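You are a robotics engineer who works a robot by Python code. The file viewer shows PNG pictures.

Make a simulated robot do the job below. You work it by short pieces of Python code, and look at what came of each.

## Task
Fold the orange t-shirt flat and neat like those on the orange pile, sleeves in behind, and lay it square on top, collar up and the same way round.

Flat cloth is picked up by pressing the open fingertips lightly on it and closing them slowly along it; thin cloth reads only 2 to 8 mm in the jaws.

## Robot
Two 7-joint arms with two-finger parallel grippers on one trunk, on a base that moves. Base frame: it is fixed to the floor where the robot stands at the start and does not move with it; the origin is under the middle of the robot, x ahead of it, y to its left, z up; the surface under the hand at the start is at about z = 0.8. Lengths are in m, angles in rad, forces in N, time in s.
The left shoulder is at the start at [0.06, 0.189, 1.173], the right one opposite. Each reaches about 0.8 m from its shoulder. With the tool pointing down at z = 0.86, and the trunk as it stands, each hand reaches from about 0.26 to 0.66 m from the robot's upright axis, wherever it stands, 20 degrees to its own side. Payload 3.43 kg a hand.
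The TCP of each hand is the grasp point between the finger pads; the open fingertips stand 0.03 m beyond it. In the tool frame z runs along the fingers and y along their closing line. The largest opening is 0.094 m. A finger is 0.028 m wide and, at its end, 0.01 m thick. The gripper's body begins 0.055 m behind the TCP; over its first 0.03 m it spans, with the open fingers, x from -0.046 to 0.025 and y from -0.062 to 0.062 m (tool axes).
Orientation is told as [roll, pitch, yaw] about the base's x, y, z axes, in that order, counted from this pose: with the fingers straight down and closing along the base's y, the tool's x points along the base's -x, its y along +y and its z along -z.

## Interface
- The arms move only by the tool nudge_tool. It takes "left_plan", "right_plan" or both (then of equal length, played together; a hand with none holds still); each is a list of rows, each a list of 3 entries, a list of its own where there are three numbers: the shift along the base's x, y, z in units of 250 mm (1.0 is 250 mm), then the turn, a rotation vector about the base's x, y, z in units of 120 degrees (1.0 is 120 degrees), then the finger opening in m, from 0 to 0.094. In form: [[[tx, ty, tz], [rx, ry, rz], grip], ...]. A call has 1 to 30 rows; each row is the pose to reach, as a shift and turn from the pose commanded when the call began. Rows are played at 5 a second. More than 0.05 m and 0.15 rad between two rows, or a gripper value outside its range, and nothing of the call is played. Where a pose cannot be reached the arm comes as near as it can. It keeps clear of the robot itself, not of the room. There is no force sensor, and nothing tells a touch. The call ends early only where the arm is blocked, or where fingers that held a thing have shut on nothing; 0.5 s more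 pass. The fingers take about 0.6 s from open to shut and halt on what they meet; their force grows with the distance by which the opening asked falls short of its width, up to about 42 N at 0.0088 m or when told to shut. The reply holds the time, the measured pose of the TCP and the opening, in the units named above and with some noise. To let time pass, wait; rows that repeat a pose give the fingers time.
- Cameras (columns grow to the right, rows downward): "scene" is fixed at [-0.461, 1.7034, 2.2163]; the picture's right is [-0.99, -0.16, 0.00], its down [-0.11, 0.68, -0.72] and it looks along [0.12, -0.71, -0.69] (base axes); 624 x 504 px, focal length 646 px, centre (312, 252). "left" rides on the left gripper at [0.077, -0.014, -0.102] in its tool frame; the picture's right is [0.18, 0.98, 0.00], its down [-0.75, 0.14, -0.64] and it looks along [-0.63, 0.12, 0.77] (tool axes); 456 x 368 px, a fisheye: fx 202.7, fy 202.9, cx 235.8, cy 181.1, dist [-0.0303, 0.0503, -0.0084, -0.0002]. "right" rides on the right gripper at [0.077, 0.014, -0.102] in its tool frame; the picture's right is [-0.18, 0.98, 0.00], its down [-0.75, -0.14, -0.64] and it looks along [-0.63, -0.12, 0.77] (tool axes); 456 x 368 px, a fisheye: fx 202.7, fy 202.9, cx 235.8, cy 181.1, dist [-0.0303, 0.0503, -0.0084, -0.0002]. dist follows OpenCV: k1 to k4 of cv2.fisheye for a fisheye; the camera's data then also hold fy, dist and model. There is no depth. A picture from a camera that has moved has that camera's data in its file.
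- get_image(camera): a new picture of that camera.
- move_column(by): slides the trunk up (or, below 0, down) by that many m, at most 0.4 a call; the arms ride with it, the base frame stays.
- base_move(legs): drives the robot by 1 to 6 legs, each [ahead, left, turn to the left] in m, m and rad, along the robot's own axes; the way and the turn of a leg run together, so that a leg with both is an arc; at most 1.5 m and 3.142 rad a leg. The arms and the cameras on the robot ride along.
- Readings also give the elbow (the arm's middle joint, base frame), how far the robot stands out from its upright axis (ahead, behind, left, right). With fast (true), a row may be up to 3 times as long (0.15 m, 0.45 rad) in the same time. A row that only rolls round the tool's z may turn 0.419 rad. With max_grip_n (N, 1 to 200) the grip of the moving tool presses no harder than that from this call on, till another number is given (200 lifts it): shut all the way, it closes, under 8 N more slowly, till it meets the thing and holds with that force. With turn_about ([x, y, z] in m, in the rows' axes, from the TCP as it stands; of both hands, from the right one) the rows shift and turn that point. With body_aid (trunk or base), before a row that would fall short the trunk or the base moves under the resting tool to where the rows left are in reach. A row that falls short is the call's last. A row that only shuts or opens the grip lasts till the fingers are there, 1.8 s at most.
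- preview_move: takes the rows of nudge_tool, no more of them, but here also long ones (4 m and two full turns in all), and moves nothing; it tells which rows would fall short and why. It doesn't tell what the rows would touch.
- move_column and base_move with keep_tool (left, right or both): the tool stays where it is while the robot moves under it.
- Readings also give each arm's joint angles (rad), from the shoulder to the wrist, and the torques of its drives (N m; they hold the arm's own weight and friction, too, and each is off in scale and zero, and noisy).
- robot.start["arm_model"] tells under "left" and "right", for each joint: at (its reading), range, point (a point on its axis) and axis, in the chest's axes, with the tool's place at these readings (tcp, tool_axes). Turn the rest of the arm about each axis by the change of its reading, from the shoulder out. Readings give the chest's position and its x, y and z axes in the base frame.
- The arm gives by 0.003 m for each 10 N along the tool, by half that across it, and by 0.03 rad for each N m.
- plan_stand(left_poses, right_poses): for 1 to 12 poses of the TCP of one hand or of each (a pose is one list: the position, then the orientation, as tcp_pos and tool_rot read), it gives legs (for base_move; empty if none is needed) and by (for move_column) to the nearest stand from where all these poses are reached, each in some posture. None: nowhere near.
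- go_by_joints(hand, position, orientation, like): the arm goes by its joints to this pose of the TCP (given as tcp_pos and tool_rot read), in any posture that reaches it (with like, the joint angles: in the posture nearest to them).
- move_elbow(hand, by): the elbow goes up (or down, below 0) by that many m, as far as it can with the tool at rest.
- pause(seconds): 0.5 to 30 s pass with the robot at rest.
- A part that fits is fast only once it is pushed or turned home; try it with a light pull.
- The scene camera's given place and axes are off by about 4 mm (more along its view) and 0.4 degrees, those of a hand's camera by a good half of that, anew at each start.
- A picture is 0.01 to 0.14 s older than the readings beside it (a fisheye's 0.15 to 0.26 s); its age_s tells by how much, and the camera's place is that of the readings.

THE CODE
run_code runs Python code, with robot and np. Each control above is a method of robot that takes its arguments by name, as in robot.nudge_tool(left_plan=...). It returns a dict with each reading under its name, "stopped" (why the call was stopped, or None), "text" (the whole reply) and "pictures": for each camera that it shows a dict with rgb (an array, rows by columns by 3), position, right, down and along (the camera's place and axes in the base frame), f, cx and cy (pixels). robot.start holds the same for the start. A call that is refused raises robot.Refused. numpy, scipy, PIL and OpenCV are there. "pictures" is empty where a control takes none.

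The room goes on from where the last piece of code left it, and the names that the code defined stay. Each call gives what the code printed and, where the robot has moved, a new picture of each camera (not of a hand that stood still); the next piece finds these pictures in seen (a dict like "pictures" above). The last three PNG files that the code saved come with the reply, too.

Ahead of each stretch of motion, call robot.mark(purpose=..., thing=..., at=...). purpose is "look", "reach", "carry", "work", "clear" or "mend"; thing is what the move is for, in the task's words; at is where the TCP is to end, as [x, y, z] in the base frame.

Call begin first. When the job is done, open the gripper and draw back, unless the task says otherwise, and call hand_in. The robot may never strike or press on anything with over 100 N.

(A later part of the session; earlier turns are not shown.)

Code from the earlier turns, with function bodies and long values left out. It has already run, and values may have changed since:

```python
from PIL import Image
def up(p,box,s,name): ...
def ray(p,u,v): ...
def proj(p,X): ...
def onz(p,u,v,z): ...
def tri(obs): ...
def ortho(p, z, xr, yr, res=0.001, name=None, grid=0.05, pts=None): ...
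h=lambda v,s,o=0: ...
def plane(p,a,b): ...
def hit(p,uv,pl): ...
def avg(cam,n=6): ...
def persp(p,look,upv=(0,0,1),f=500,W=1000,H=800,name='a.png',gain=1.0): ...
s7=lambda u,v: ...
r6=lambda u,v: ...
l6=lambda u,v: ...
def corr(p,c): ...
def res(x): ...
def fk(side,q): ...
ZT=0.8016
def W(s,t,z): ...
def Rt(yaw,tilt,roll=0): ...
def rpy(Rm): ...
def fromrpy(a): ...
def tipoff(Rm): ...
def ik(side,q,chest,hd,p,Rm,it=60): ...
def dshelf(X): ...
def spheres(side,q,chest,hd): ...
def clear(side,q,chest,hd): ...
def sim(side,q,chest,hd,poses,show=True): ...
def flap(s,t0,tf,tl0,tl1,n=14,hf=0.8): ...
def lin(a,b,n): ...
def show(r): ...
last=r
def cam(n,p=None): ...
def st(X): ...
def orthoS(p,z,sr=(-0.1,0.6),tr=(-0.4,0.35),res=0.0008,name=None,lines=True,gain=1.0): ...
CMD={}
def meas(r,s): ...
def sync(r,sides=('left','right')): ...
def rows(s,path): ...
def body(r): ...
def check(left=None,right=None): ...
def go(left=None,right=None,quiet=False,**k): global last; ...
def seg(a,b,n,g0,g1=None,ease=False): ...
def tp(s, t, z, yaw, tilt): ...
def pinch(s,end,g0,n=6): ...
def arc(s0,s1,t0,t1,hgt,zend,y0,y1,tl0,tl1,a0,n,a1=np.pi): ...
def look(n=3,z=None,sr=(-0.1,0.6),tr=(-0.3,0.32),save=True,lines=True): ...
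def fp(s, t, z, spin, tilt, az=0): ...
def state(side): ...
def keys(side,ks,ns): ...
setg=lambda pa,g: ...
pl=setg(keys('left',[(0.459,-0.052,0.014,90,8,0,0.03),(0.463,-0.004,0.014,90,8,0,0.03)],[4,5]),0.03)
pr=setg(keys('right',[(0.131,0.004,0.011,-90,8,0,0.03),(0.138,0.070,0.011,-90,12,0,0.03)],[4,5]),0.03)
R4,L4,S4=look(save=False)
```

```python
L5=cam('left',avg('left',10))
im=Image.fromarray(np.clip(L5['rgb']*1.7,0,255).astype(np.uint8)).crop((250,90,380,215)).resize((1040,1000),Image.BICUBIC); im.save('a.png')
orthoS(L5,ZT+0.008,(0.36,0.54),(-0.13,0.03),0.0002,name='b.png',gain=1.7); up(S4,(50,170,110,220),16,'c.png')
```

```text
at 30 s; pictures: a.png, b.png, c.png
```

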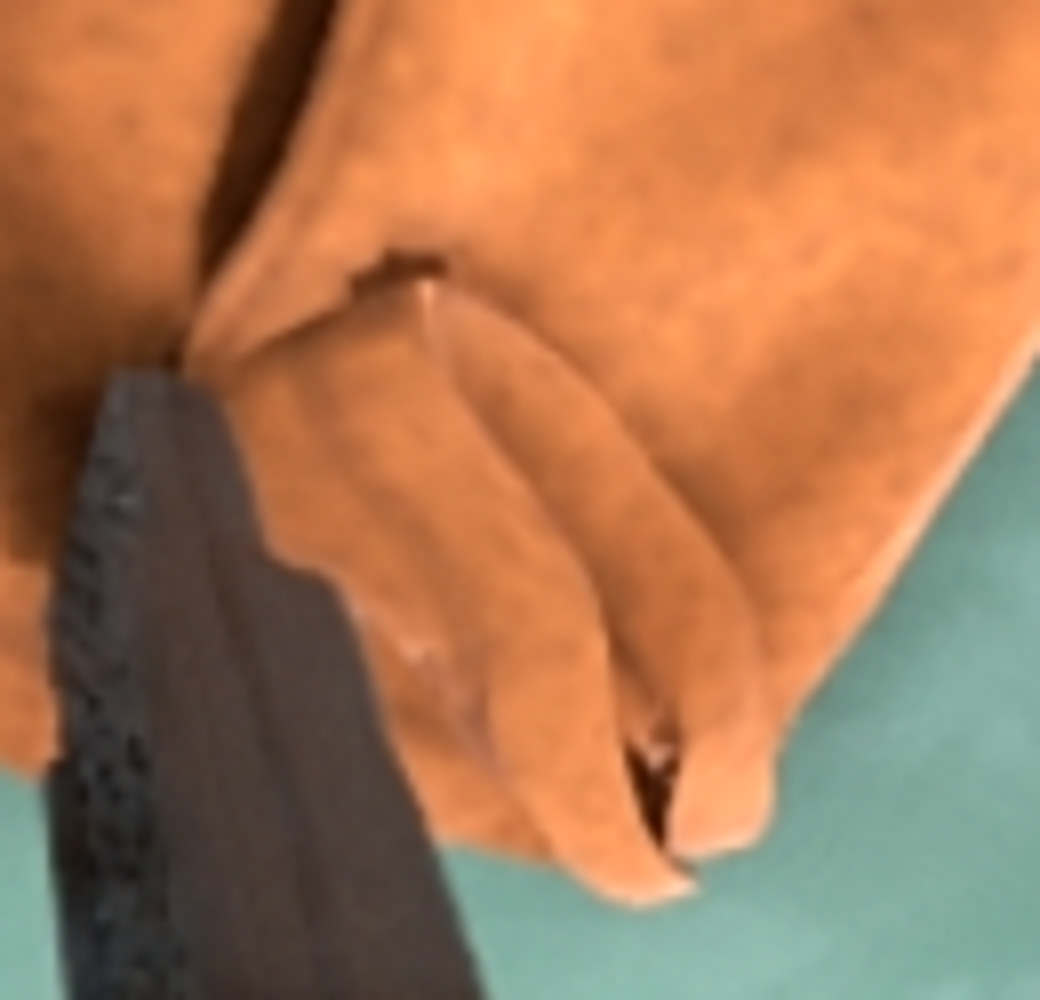

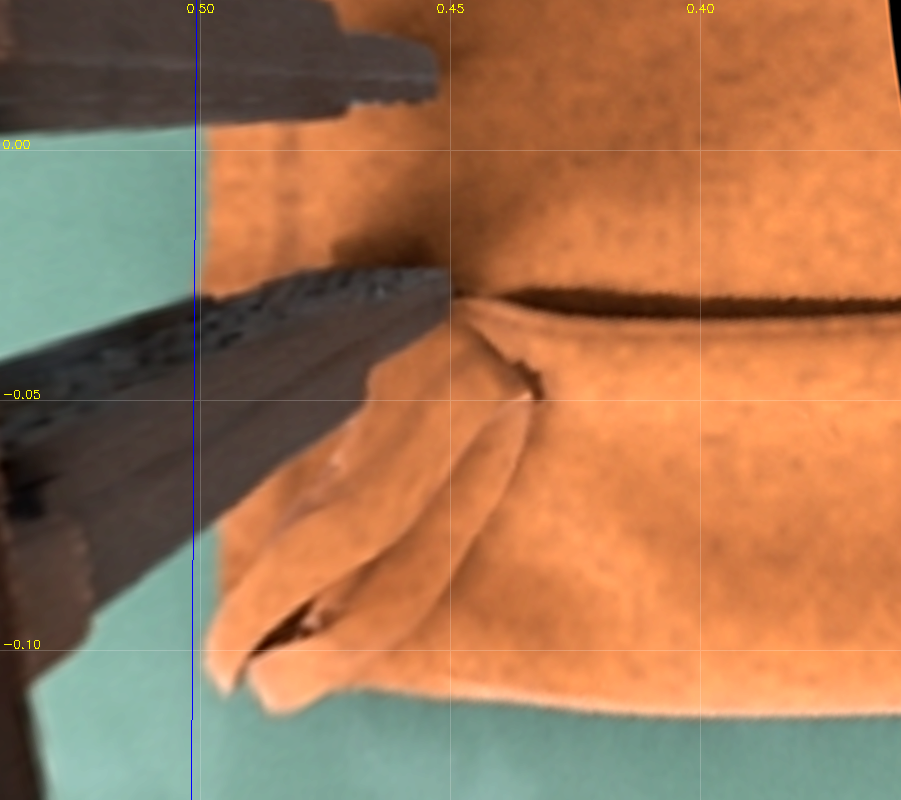

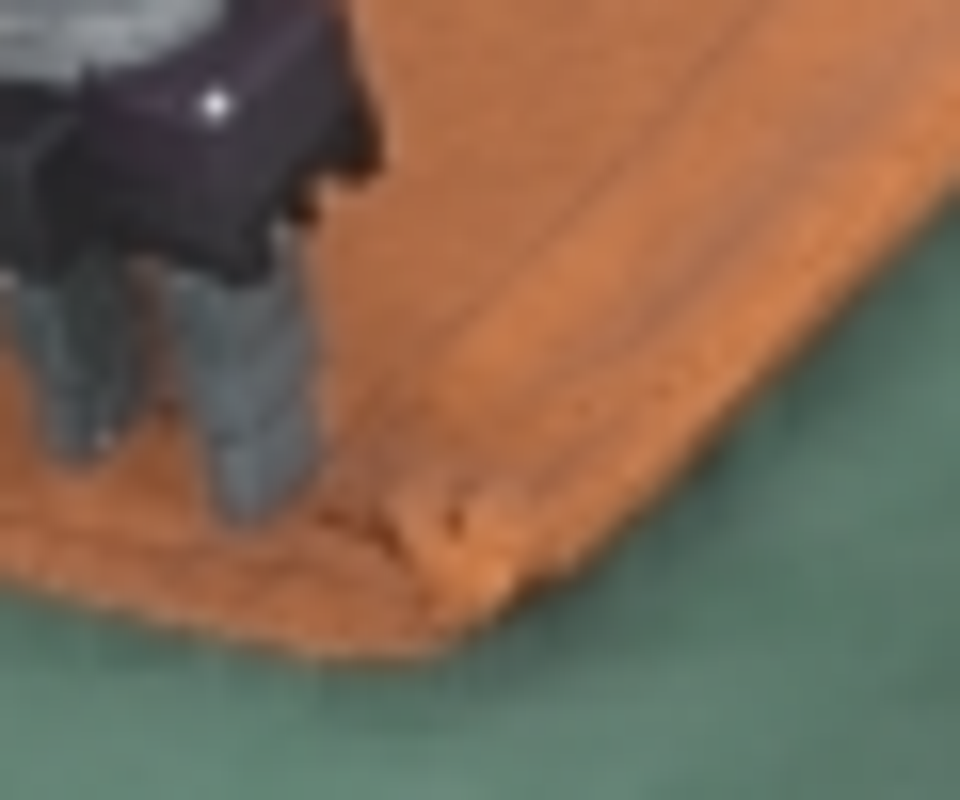

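```python
r4=lambda u,v:(h(u,4,60),h(v,4))
for n,uv in dict(ftip=(1362,450),fcuff=(1230,66),fpit=(1098,140),fsh=(1000,778),npit=(155,372)).items(): print(n,st(onz(R4,*r4(*uv),ZT+0.001)).round(3))
print('fhem',st(onz(L4,*r4(50,585),ZT+0.005)).round(3),st(onz(L4,*r4(0,280),ZT+0.005)).round(3))
pl=keys('left',[(0.44,-0.02,0.04,60,8,0,0.03),(0.40,-0.062,0.035,0,6,-10,0.03),(0.392,-0.068,0.0115,-19,3,-19,0.03),(0.46,-0.045,0.0105,-19,3,-19,0.03),(0.525,-0.022,0.0095,-19,3,-19,0.03),(0.52,0.02,0.04,-10,14,-8,0.035)],[5,9,4,4,4,3])
pr=keys('right',[(0.14,0.095,0.04,-62,22,0,0.03),(0.148,0.17,0.04,-5,33,6,0.035),(0.15,0.20,0.035,18,37,18,0.04),(0.152,0.215,0.025,24,38,24,0.04)],[5,9,8,7])
check(pl,pr)
```

```text
ftip [0.126 0.273]
fcuff [0.23  0.204]
fpit [0.212 0.165]
fsh [0.044 0.14 ]
npit [ 0.21  -0.021]
fhem [0.504 0.183] [0.415 0.177]
left max err 0.0002 min shelf 0.091 at 6/29 qend [ 0.07  0.46  0.32  1.52  0.09  0.6  -0.31]
   max step 0.024 m 0.124 rad, rows 29
right max err 0.0002 min shelf 0.057 at 3/29 qend [ 0.05  1.01  0.18  0.86  0.56  0.55 -0.87]
   max step 0.009 m 0.126 rad, rows 29
every row is in reach
at 30 s; pictures: scene
```

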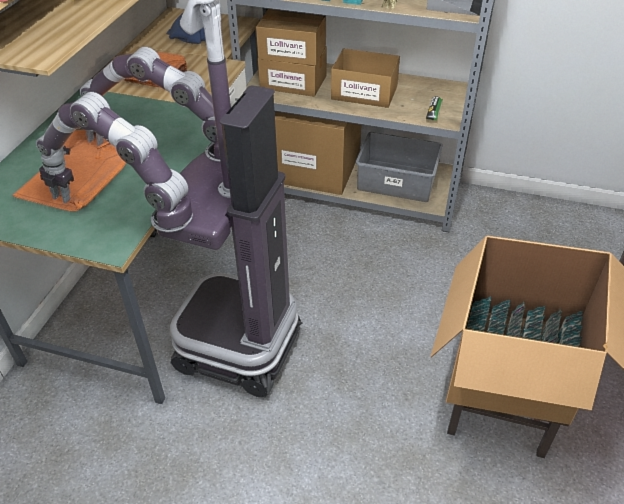

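```python
pl=keys('left',[(0.44,-0.02,0.04,60,8,0,0.03),(0.40,-0.062,0.035,0,6,-10,0.03),(0.390,-0.068,0.0110,-19,2,-19,0.03),(0.46,-0.046,0.0095,-19,2,-19,0.03),(0.525,-0.024,0.0090,-19,2,-19,0.03),(0.52,0.02,0.04,-10,14,-8,0.035)],[5,9,4,4,4,3])
robot.mark(purpose='work',thing='orange t-shirt, smooth the hem corner',at=pl[-1][0].round(3).tolist())
r=go(pl,pr)
R4,L4,S4=look(save=False)
up(R4,(60,0,400,230),4,'a.png'); orthoS(L4,ZT+0.006,(0.25,0.6),(-0.15,0.22),0.0004,name='b.png',gain=1.5); orthoS(S4,ZT+0.006,name='c.png');
```

```text
left err mm [-1.   0.2  1.1] rot [-0.     0.004  0.001] open 0.0355 q [0.07, 0.449, 0.337, 1.517, 0.089, 0.604, -0.311] tq [0.03, -12.9, -9.33, -4.24, 0.07, -0.23, 0.01]
right err mm [-0.8 -0.2 -0. ] rot [ 0.003 -0.003 -0.001] open 0.0385 q [0.051, 0.991, 0.206, 0.862, 0.576, 0.543, -0.885] tq [-0.24, -19.11, -11.74, -5.4, 0.37, -0.46, 0.09]
stopped None t 37.0 chest [0.149  0.0859 0.996 ] shelf [0.141, 0.087]
at 37 s; pictures: scene, right, left, a.png, b.png, c.png
```

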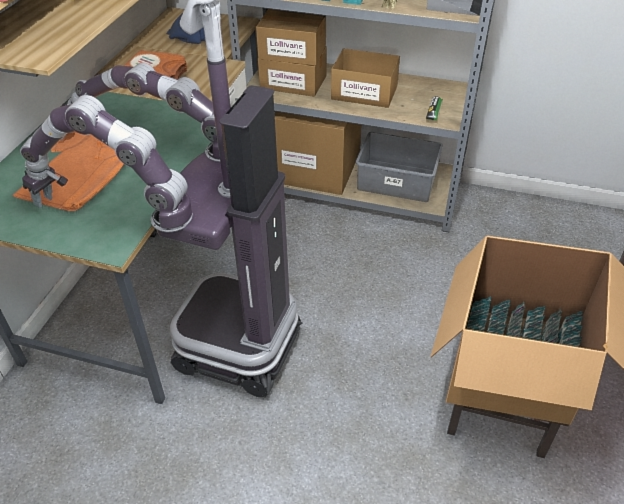

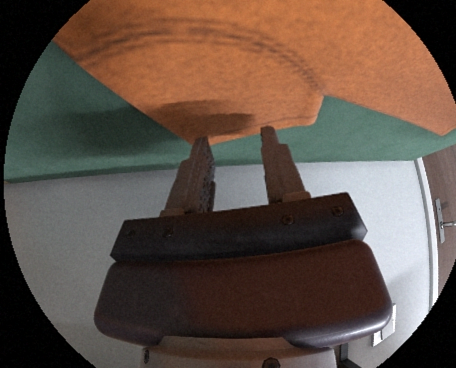

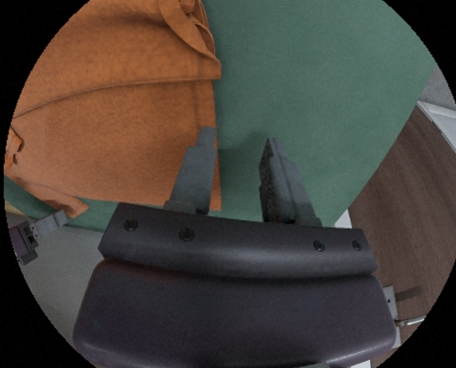

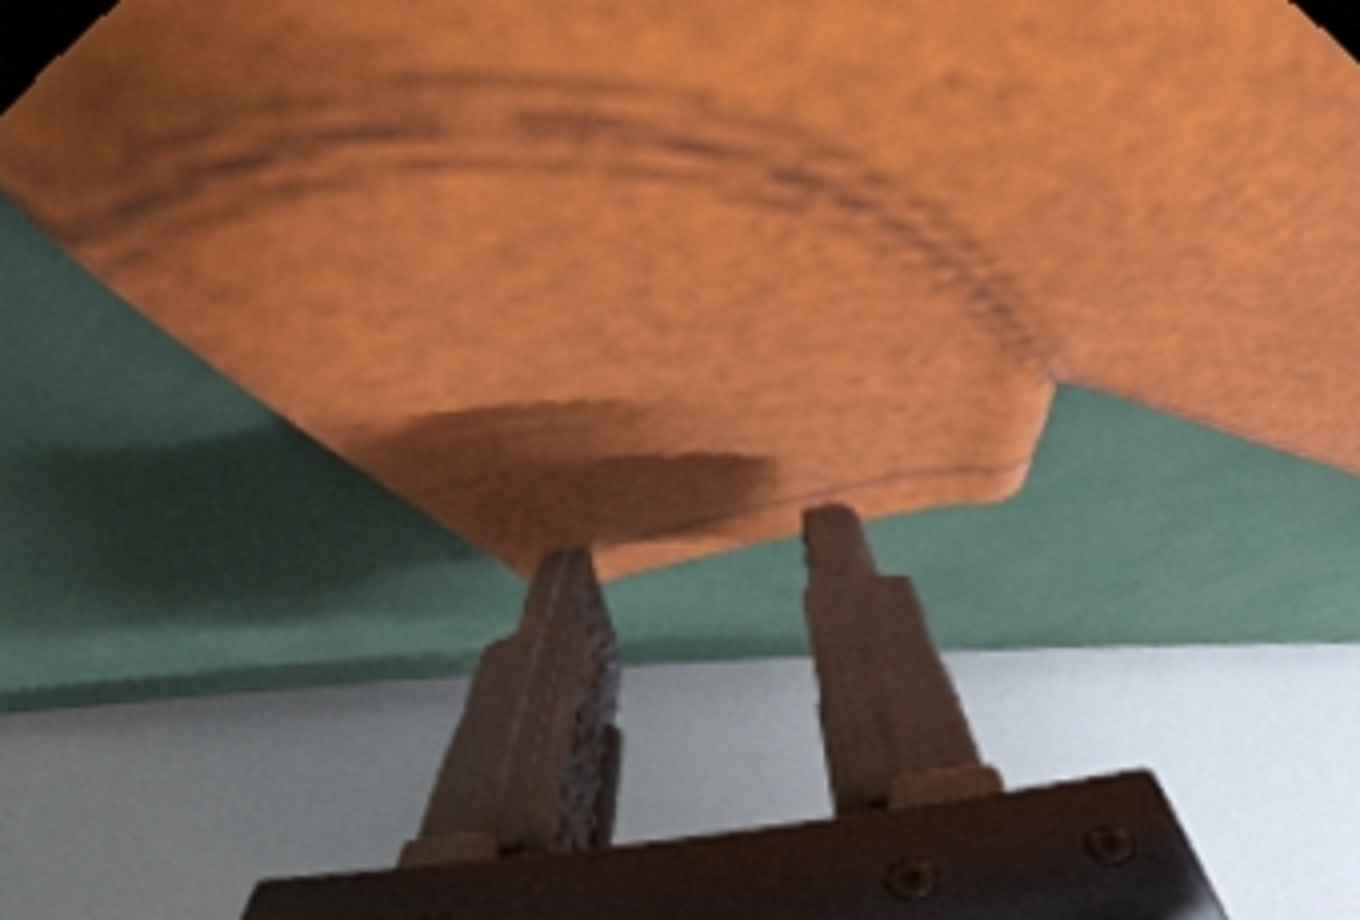

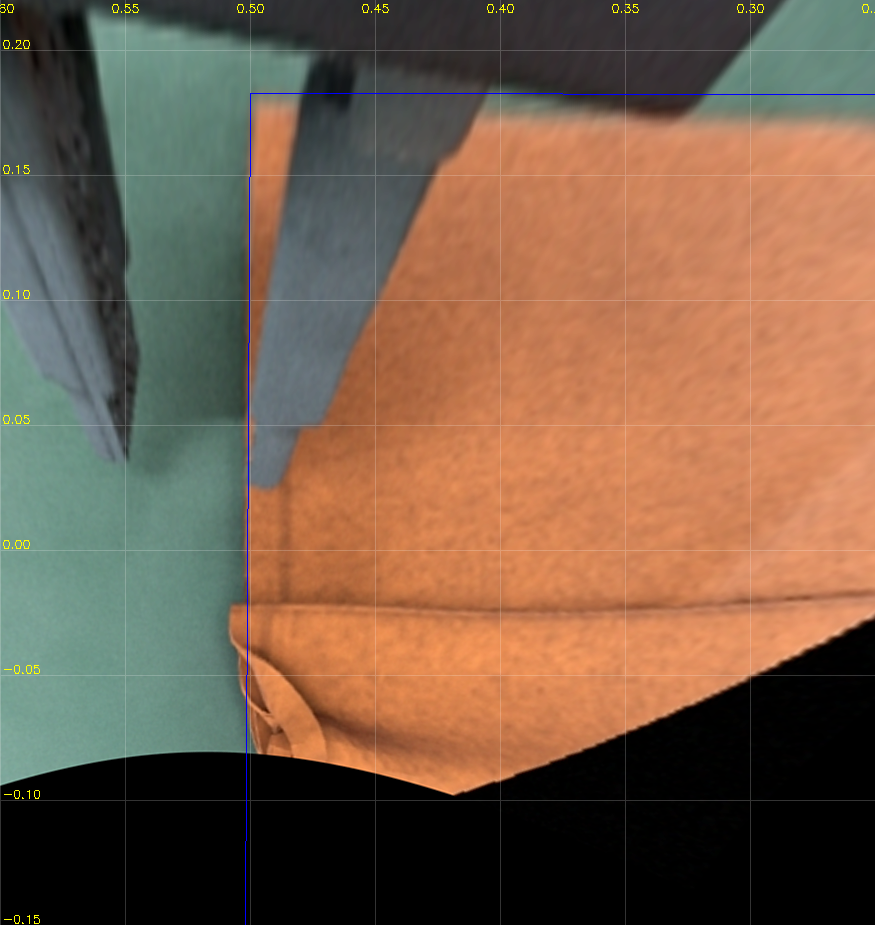

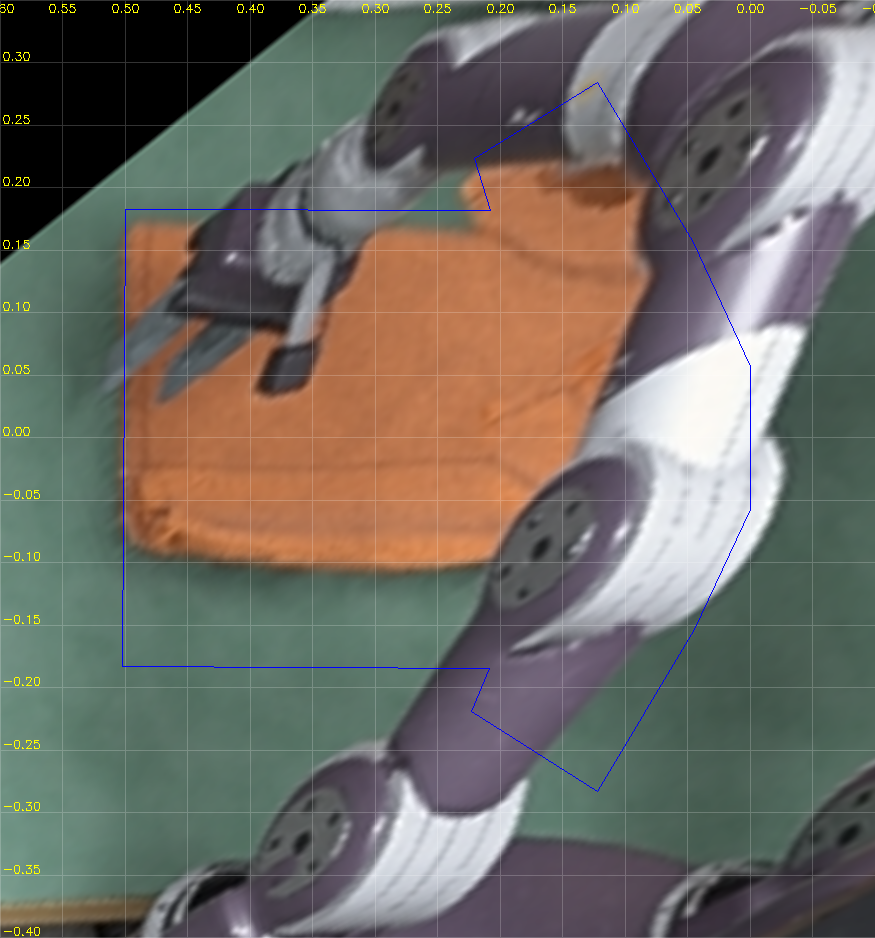

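```python
for n,uv in dict(fcuff=(1012,499),fpit=(1055,380),edge=(700,556),top=(450,525),top2=(60,243)).items(): print(n,st(onz(R4,*r4(*uv),ZT)).round(3))
def ck(s,t,z,yaw,tilt,g):  # key from the lowest fingertip edge
    p,Q=tp(s,t,ZT+z,yaw,tilt); X=p+0.03*Q[:,2]; return (*st(X),X[2]-ZT,yaw,tilt,yaw,g)
pl=keys('left',[ck(0.472,0.150,0.022,0,28,0.04),ck(0.468,0.160,0.000,0,28,0.04)],[6,3])
pr=keys('right',[ck(0.147,0.234,0.013,30,39,0.04),ck(0.146,0.238,-0.004,30,39,0.04)],[6,3])
check(pl,pr)
```

```text
fcuff [0.234 0.216]
fpit [0.211 0.168]
edge [0.163 0.256]
top [0.101 0.236]
top2 [0.048 0.147]
left max err 0.0001 min shelf 0.107 at 5/9 qend [-0.06  0.91  0.21  1.02 -0.05  0.51  0.1 ]
   max step 0.036 m 0.080 rad, rows 9
right max err 0.0002 min shelf 0.093 at 0/9 qend [ 0.07  1.37 -0.02  0.49  0.53  0.78 -0.88]
   max step 0.007 m 0.028 rad, rows 9
every row is in reach
at 37 s; pictures: scene
```

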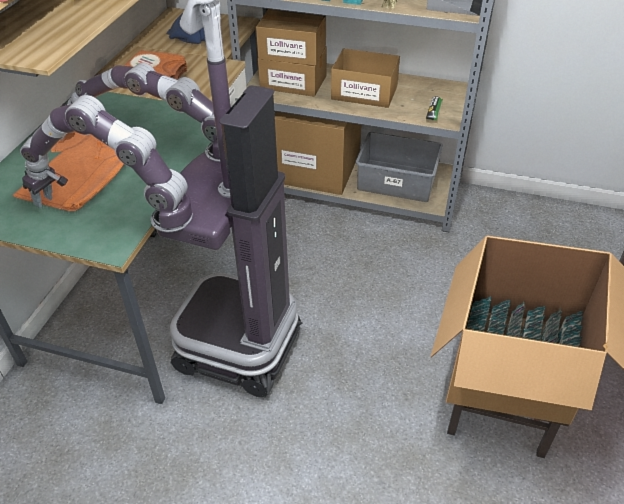

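```python
pr=keys('right',[ck(0.147,0.234,0.013,25,41,0.04),ck(0.146,0.238,-0.004,25,41,0.04)],[6,3])
robot.mark(purpose='reach',thing='orange t-shirt, far sleeve and hem corner',at=pr[-1][0].round(3).tolist())
r=go(pl,pr)
R4,L4,S4=look(save=False)
up(R4,(130,60,350,210),5,'a.png'); up(L4,(130,60,350,210),5,'b.png')
```

```text
left err mm [-1.5  0.5  7. ] rot [ 0.    -0.008  0.002] open 0.0385 q [-0.056, 0.887, 0.215, 1.035, -0.058, 0.511, 0.101] tq [-0.11, -10.95, -6.79, -2.68, 0.08, -0.12, 0.07]
right err mm [-1.9 -0.4  2.6] rot [-0.001 -0.006 -0.002] open 0.0385 q [0.061, 1.21, 0.108, 0.648, 0.588, 0.599, -0.892] tq [0.47, -18.92, -11.14, -4.78, 0.18, -0.2, 0.11]
stopped None t 39.0 chest [0.1477 0.0859 0.9964] shelf [0.112, 0.119]
at 39 s; pictures: scene, right, left, a.png, b.png
```

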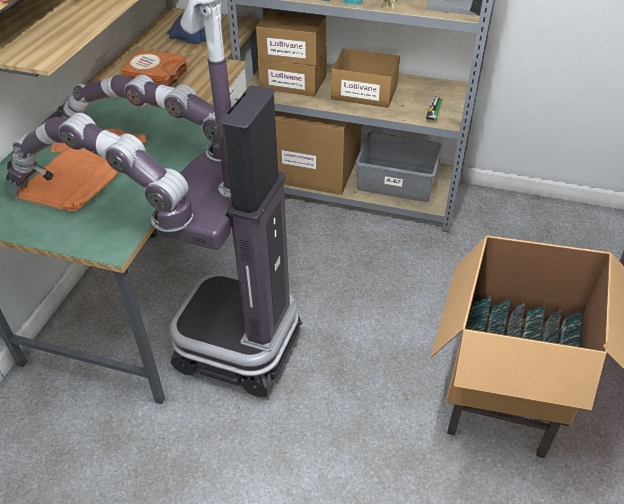

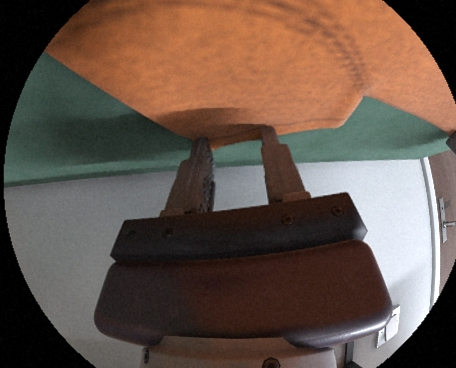

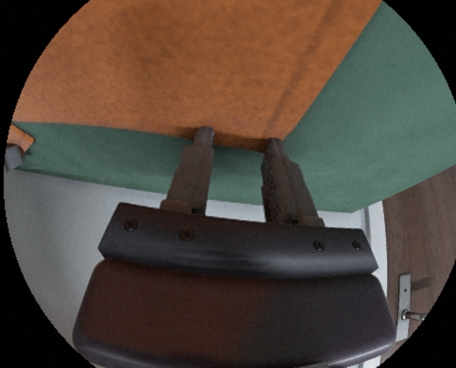

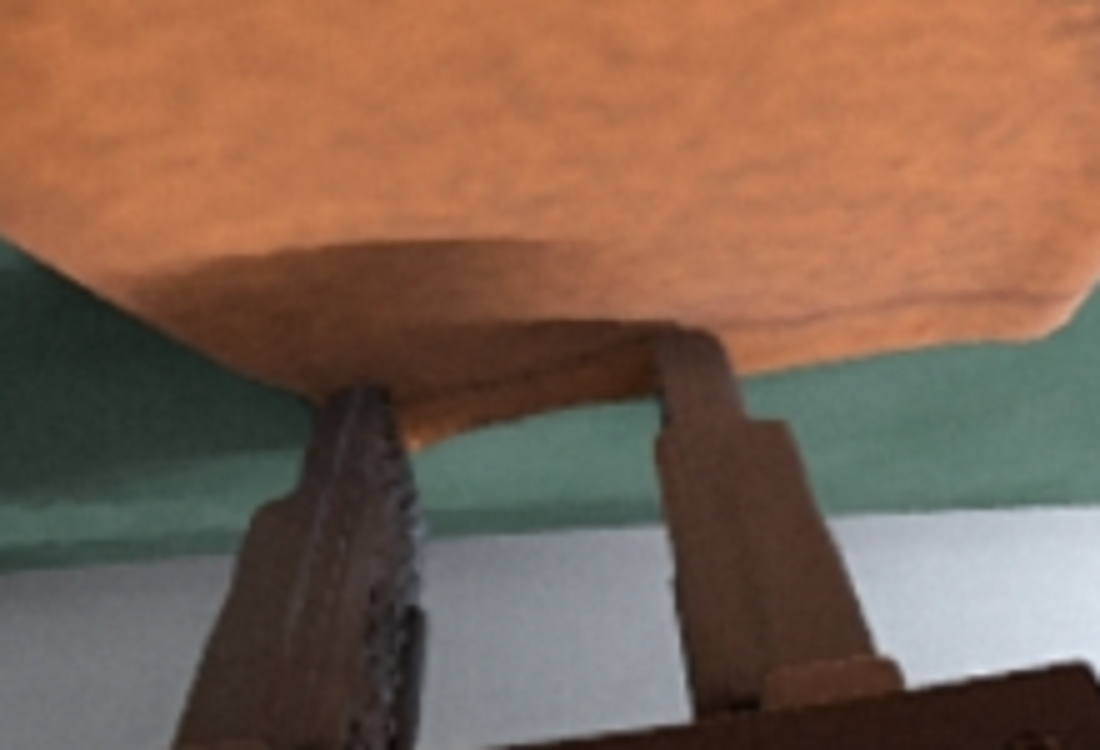

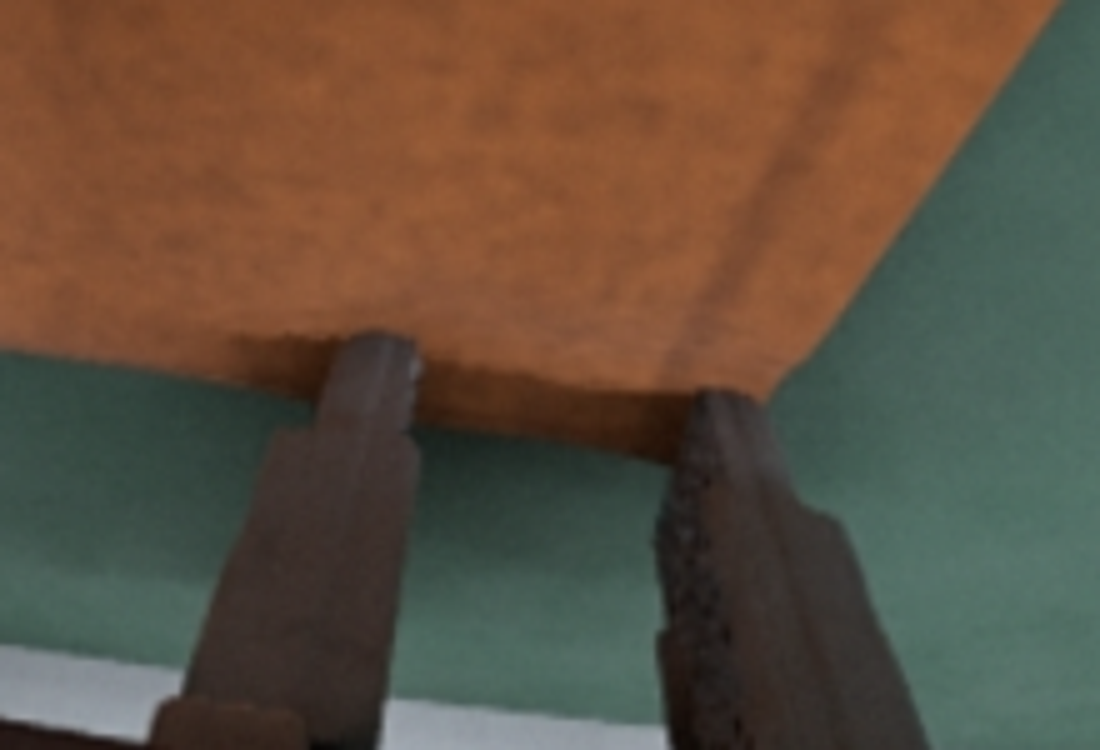

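```python
robot.mark(purpose='work',thing='orange t-shirt, fold the far side in',at=W(0.135,-0.07,0.85).round(3).tolist())
def pinch(s,end,g0,n=4):
    pa=seg(CMD[s],end,n,g0,0.014); return pa+[(end[0],end[1],0.0)]
pl=pinch('left',tp(0.456,0.160,ZT+0.002,0,28),0.04); pr=pinch('right',tp(0.150,0.236,ZT-0.0055,25,41),0.04)
r=go(pl,pr)
pl=keys('left',[(0.456,0.152,0.030,-8,28,0,0)],[3]); pr=keys('right',[(0.148,0.217,0.034,33,40,20,0)],[3])
r=go(pl,pr)
R4,L4,S4=look(save=False)
up(R4,(130,40,350,190),5,'a.png'); up(L4,(130,40,350,190),5,'b.png')
```

```text
left err mm [-0.5  0.   4.9] rot [ 0.002 -0.002  0.   ] open 0.002 q [-0.079, 0.897, 0.208, 1.018, -0.08, 0.531, 0.14] tq [-0.72, -12.72, -7.87, -3.23, 0.3, -0.05, 0.06]
right err mm [-0.7 -1.2  3.9] rot [-0.001 -0.004  0.   ] open 0.002 q [0.056, 1.201, 0.115, 0.656, 0.588, 0.592, -0.89] tq [-0.71, -15.06, -8.6, -3.19, 0.07, 0.17, 0.1]
stopped None t 40.8 chest [0.1478 0.086  0.9961] shelf [0.106, 0.119]
left err mm [-0.5 -0.5  1. ] rot [ 0.003 -0.     0.001] open 0.002 q [-0.084, 0.773, 0.248, 1.14, -0.089, 0.492, 0.012] tq [0.5, -15.64, -10.95, -5.3, -0.08, -0.41, 0.06]
right err mm [-0.9  0.1  0.2] rot [ 0.002  0.004 -0.002] open 0.002 q [0.044, 0.93, 0.262, 0.881, 0.569, 0.476, -1.049] tq [-0.34, -18.43, -12.35, -5.85, 0.24, -0.41, 0.1]
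stopped None t 41.9 chest [0.1491 0.0856 0.996 ] shelf [0.097, 0.082]
at 42 s; pictures: scene, right, left, a.png, b.png
```

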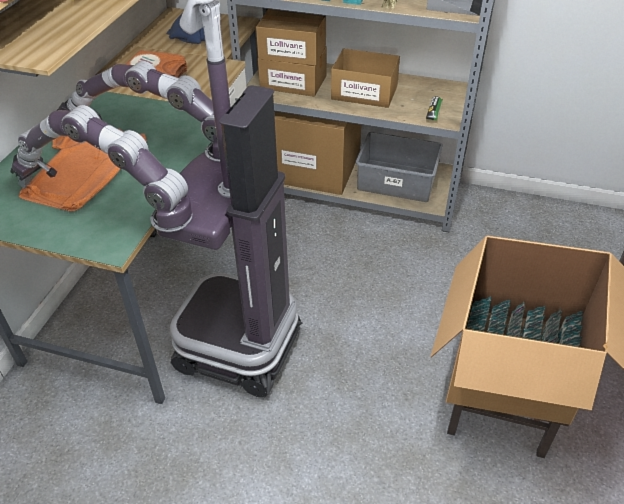

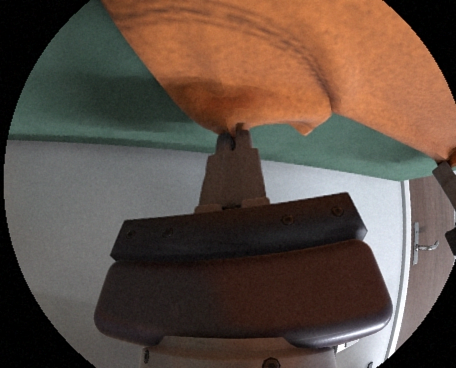

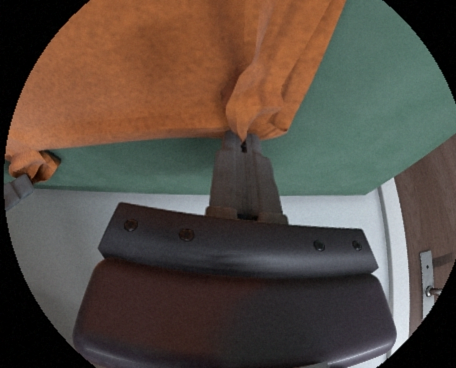

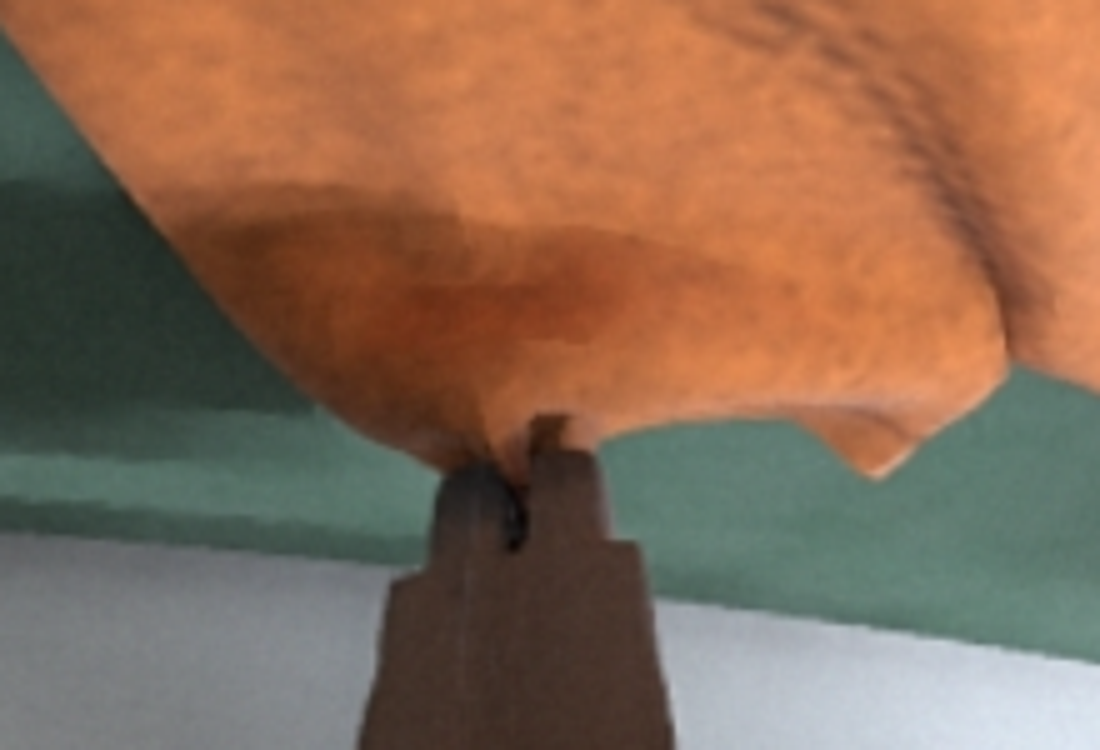

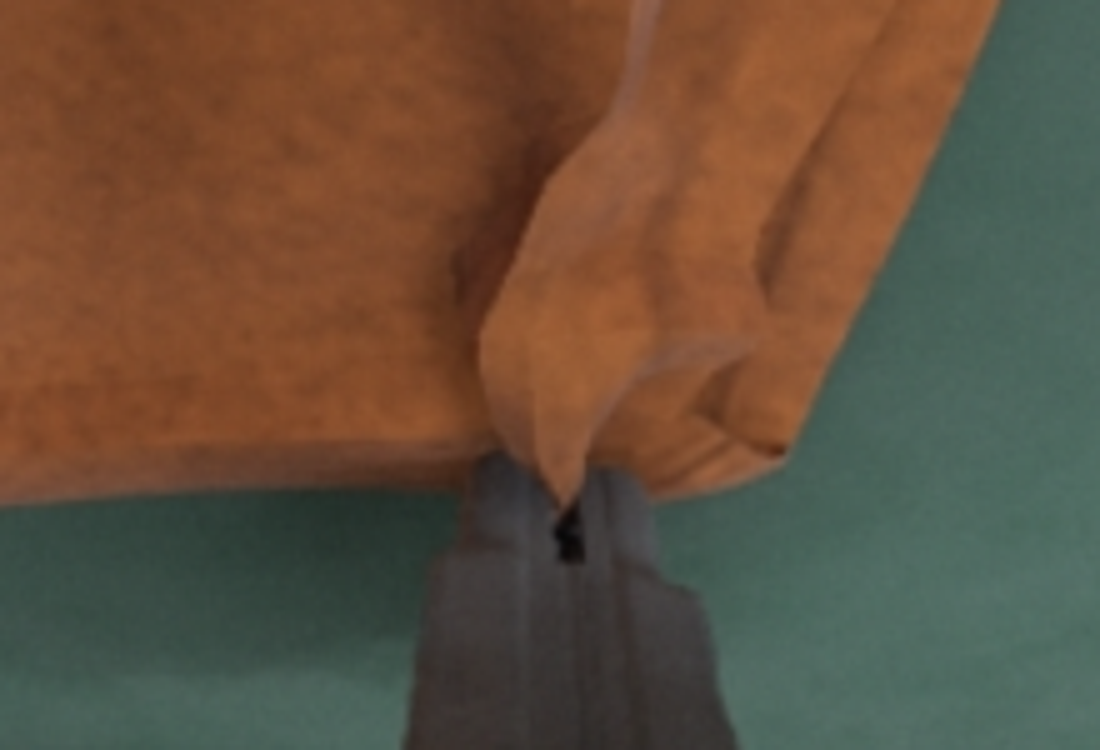

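```python
pl=keys('left',[(0.457,0.125,0.043,-20,26,0,0),(0.458,0.097,0.052,-35,24,0,0),(0.458,0.072,0.036,-48,18,0,0),(0.458,0.050,0.018,-55,12,0,0)],[3,3,4,4])
pr=keys('right',[(0.142,0.150,0.078,48,41,10,0),(0.138,0.082,0.112,65,38,4,0),(0.136,0.015,0.068,80,26,2,0),(0.136,-0.040,0.020,88,13,2,0)],[3,3,4,4])
check(pl,pr)
for s,pa in (('left',pl),('right',pr)):
    print([(round(o[2],3),round(o[0][5],2)) for o in sim(s,last[s+'_joint angles'],*body(last),[(p,Q) for p,Q,g in pa],False)])
up(L4,(0,110,100,230),8,'a.png'); up(S4,(0,110,160,220),8,'b.png')
```

```text
left max err 0.0002 min shelf 0.091 at 5/14 qend [-0.08  0.62  0.29  1.35 -0.03  0.67 -0.85]
   max step 0.010 m 0.094 rad, rows 14
right max err 0.0001 min shelf 0.065 at 4/14 qend [-0.04  0.27  0.5   1.69 -0.    0.45 -1.5 ]
   max step 0.028 m 0.118 rad, rows 14
every row is in reach
[(np.float64(0.096), np.float64(0.5)), (np.float64(0.094), np.float64(0.5)), (np.float64(0.093), np.float64(0.5)), (np.float64(0.092), np.float64(0.5)), (np.float64(0.092), np.float64(0.5)), (np.float64(0.091), np.float64(0.51)), (np.float64(0.091), np.float64(0.52)), (np.float64(0.092), np.float64(0.54)), (np.float64(0.093), np.float64(0.57)), (np.float64(0.094), np.float64(0.59)), (np.float64(0.095), np.float64(0.61)), (np.float64(0.096), np.float64(0.63)), (np.float64(0.096), np.float64(0.65)), (np.float64(0.097), np.float64(0.67))]
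[(np.float64(0.073), np.float64(0.37)), (np.float64(0.067), np.float64(0.3)), (np.float64(0.066), np.float64(0.24)), (np.float64(0.066), np.float64(0.21)), (np.float64(0.065), np.float64(0.21)), (np.float64(0.066), np.float64(0.22)), (np.float64(0.073), np.float64(0.23)), (np.float64(0.079), np.float64(0.26)), (np.float64(0.085), np.float64(0.29)), (np.float64(0.09), np.float64(0.32)), (np.float64(0.095), np.float64(0.35)), (np.float64(0.1), np.float64(0.38)), (np.float64(0.103), np.float64(0.42)), (np.float64(0.106), np.float64(0.45))]
at 42 s; pictures: scene, a.png, b.png
```

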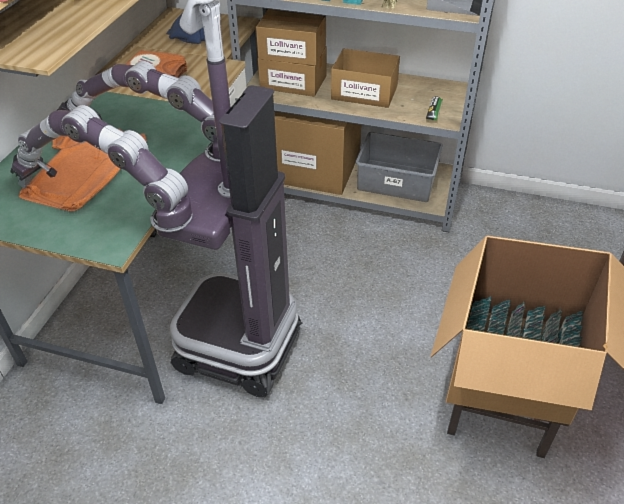

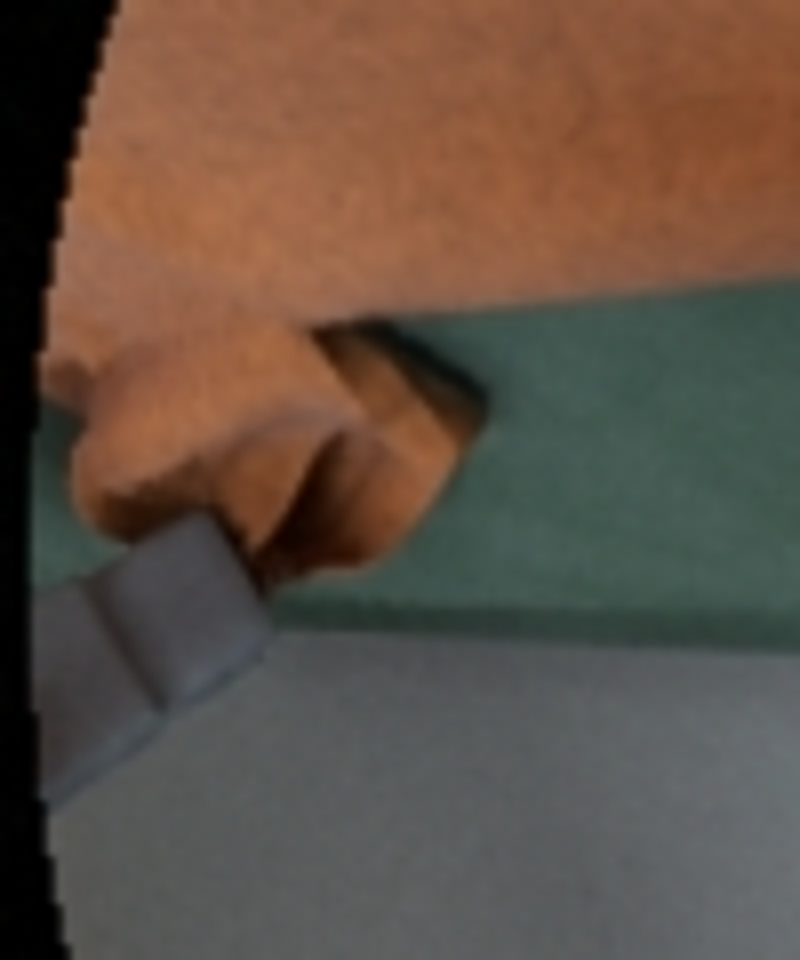

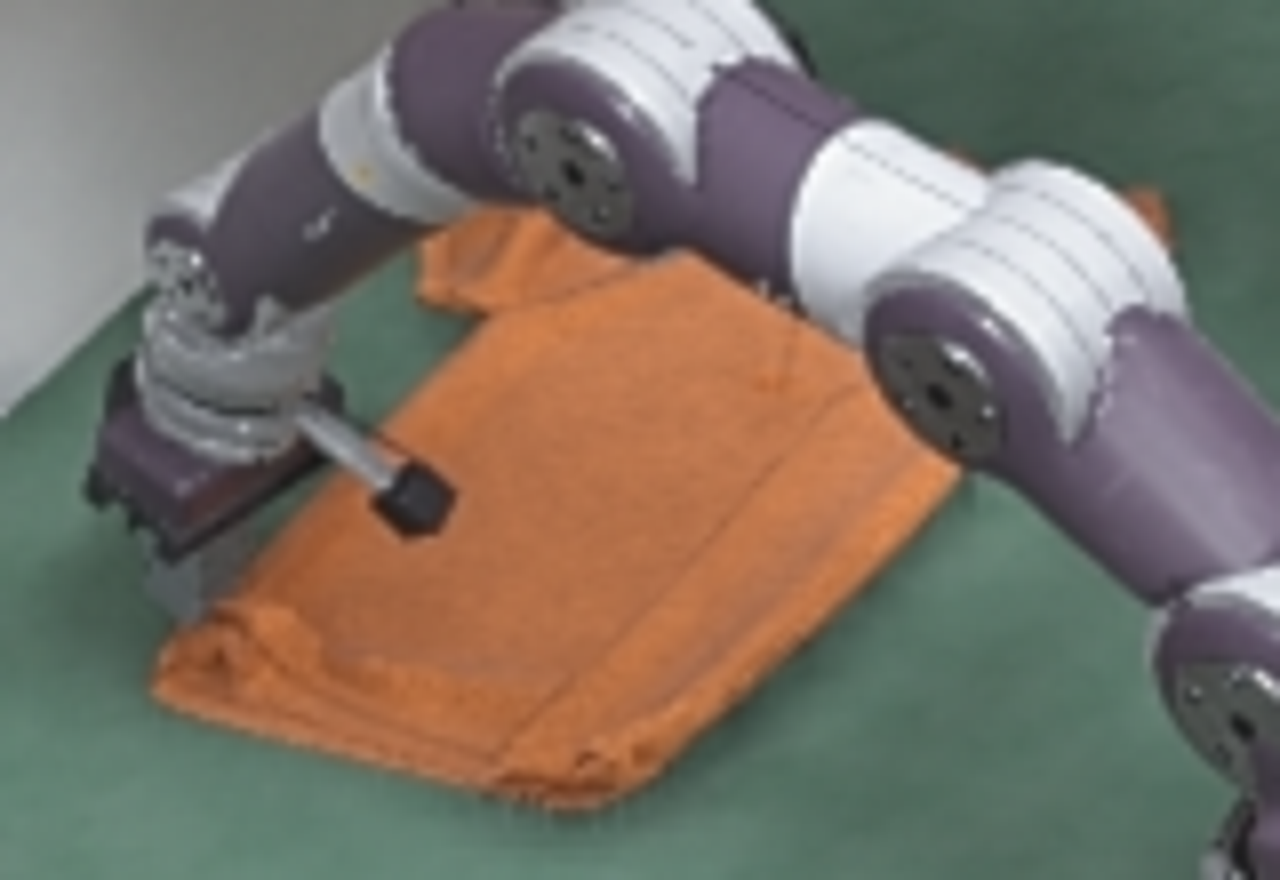

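```python
pl=keys('left',[(0.460,0.125,0.043,-20,26,0,0),(0.462,0.097,0.052,-35,24,0,0),(0.463,0.072,0.036,-48,18,0,0),(0.463,0.050,0.020,-55,12,0,0)],[3,3,4,4])
r=go(pl,pr)
R4,L4,S4=look(save=False)
orthoS(R4,ZT+0.008,(-0.08,0.4),(-0.2,0.25),0.0006,name='a.png',gain=1.1); orthoS(L4,ZT+0.008,(0.2,0.6),(-0.2,0.25),0.0006,name='b.png',gain=1.4); orthoS(S4,ZT+0.006,name='c.png');
```

```text
left err mm [-1.7 -1.   1. ] rot [-0.004  0.006 -0.002] open 0.002 q [-0.075, 0.621, 0.269, 1.37, -0.017, 0.675, -0.873] tq [2.7, -13.72, -10.17, -4.91, -0.68, -0.25, -0.09]
right err mm [-1.5  0.4  0.8] rot [ 0.006 -0.006  0.002] open 0.002 q [-0.035, 0.278, 0.466, 1.728, 0.014, 0.436, -1.515] tq [1.43, -10.95, -9.12, -3.53, -0.46, 0.19, 0.0]
stopped None t 45.5 chest [0.1483 0.0858 0.9965] shelf [0.098, 0.106]
at 48 s; pictures: scene, right, left, a.png, b.png, c.png
```

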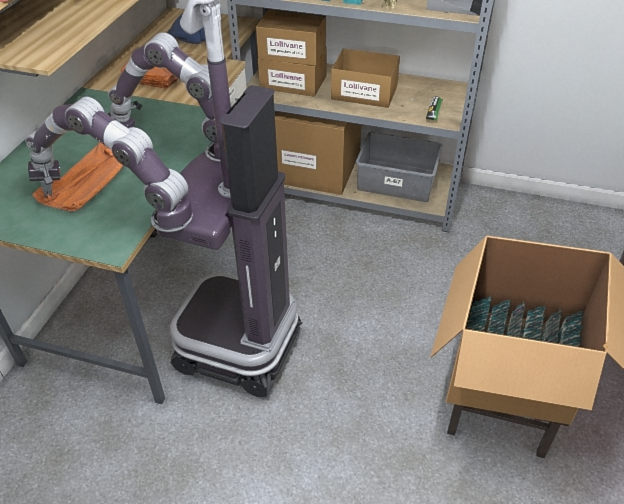

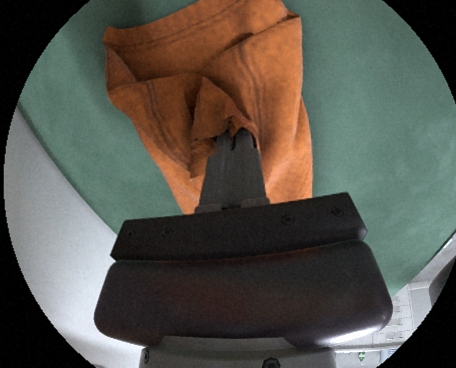

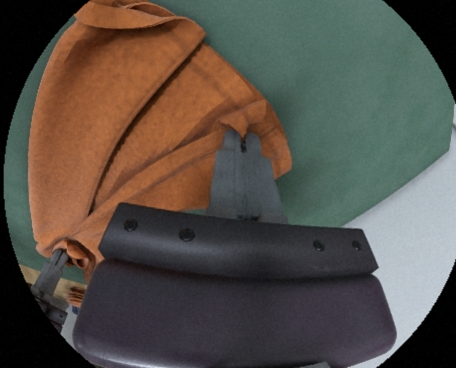

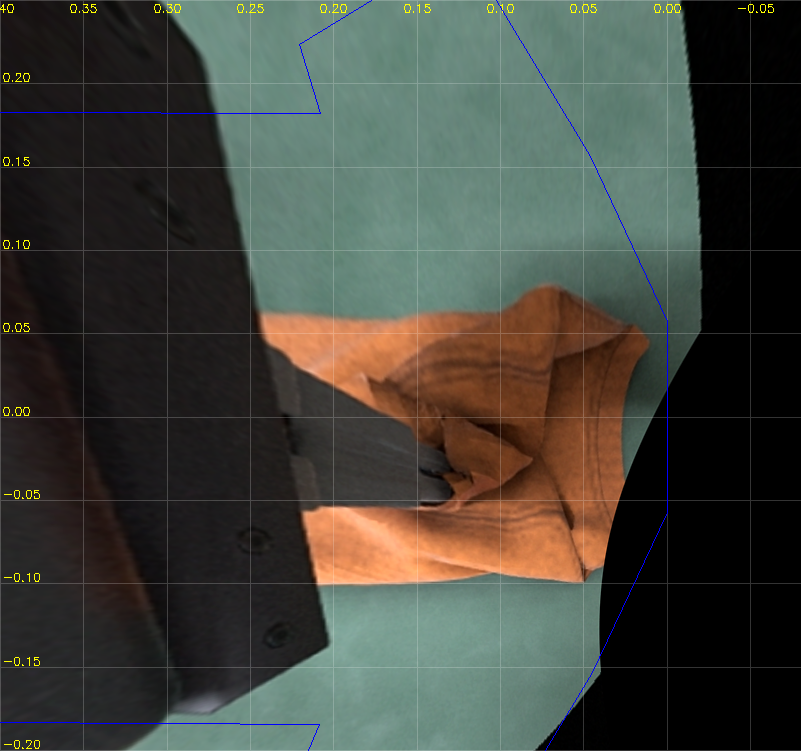

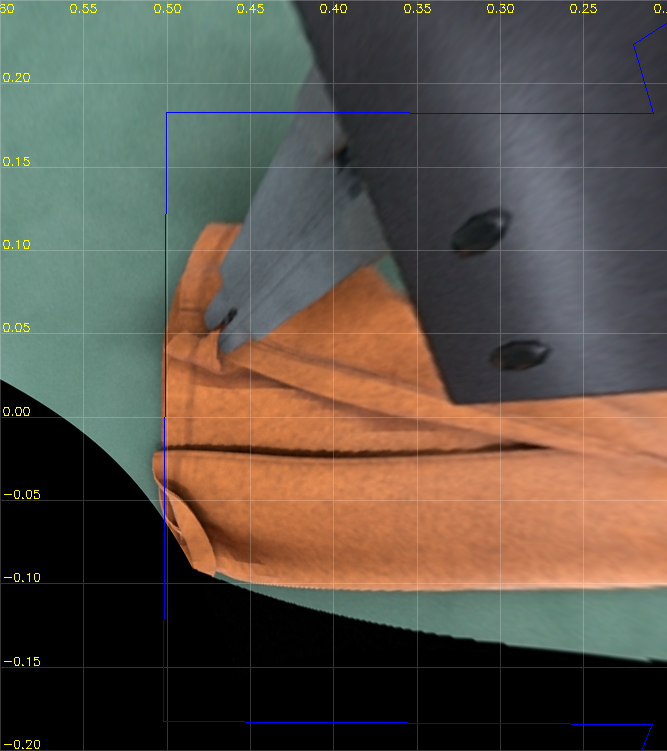

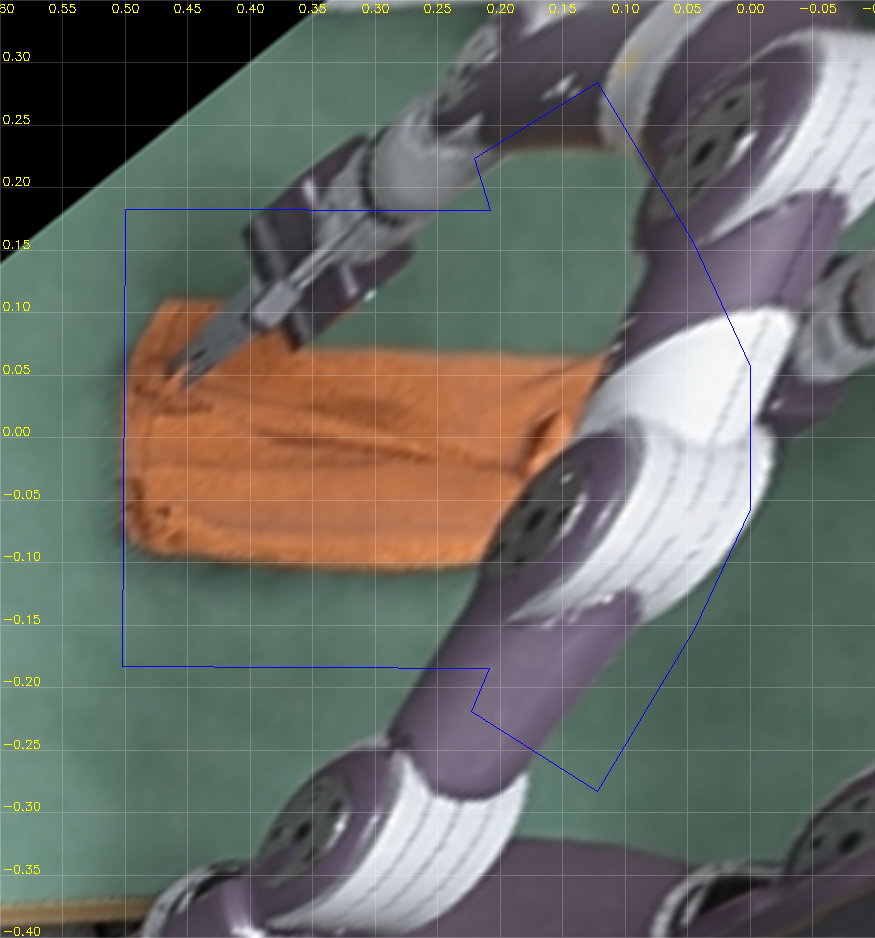

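```python
def upg(p,box,s,name,g=1.0):
    im=Image.fromarray(np.clip(p['rgb']*g,0,255).astype(np.uint8)).crop(box); im.resize((im.width*s,im.height*s),Image.BICUBIC).save(name)
upg(R4,(90,0,330,220),5,'a.png',1.4); upg(L4,(10,0,310,310),4,'b.png',1.3); upg(S4,(20,130,140,220),10,'c.png')
```

```text
at 48 s; pictures: a.png, b.png, c.png
```

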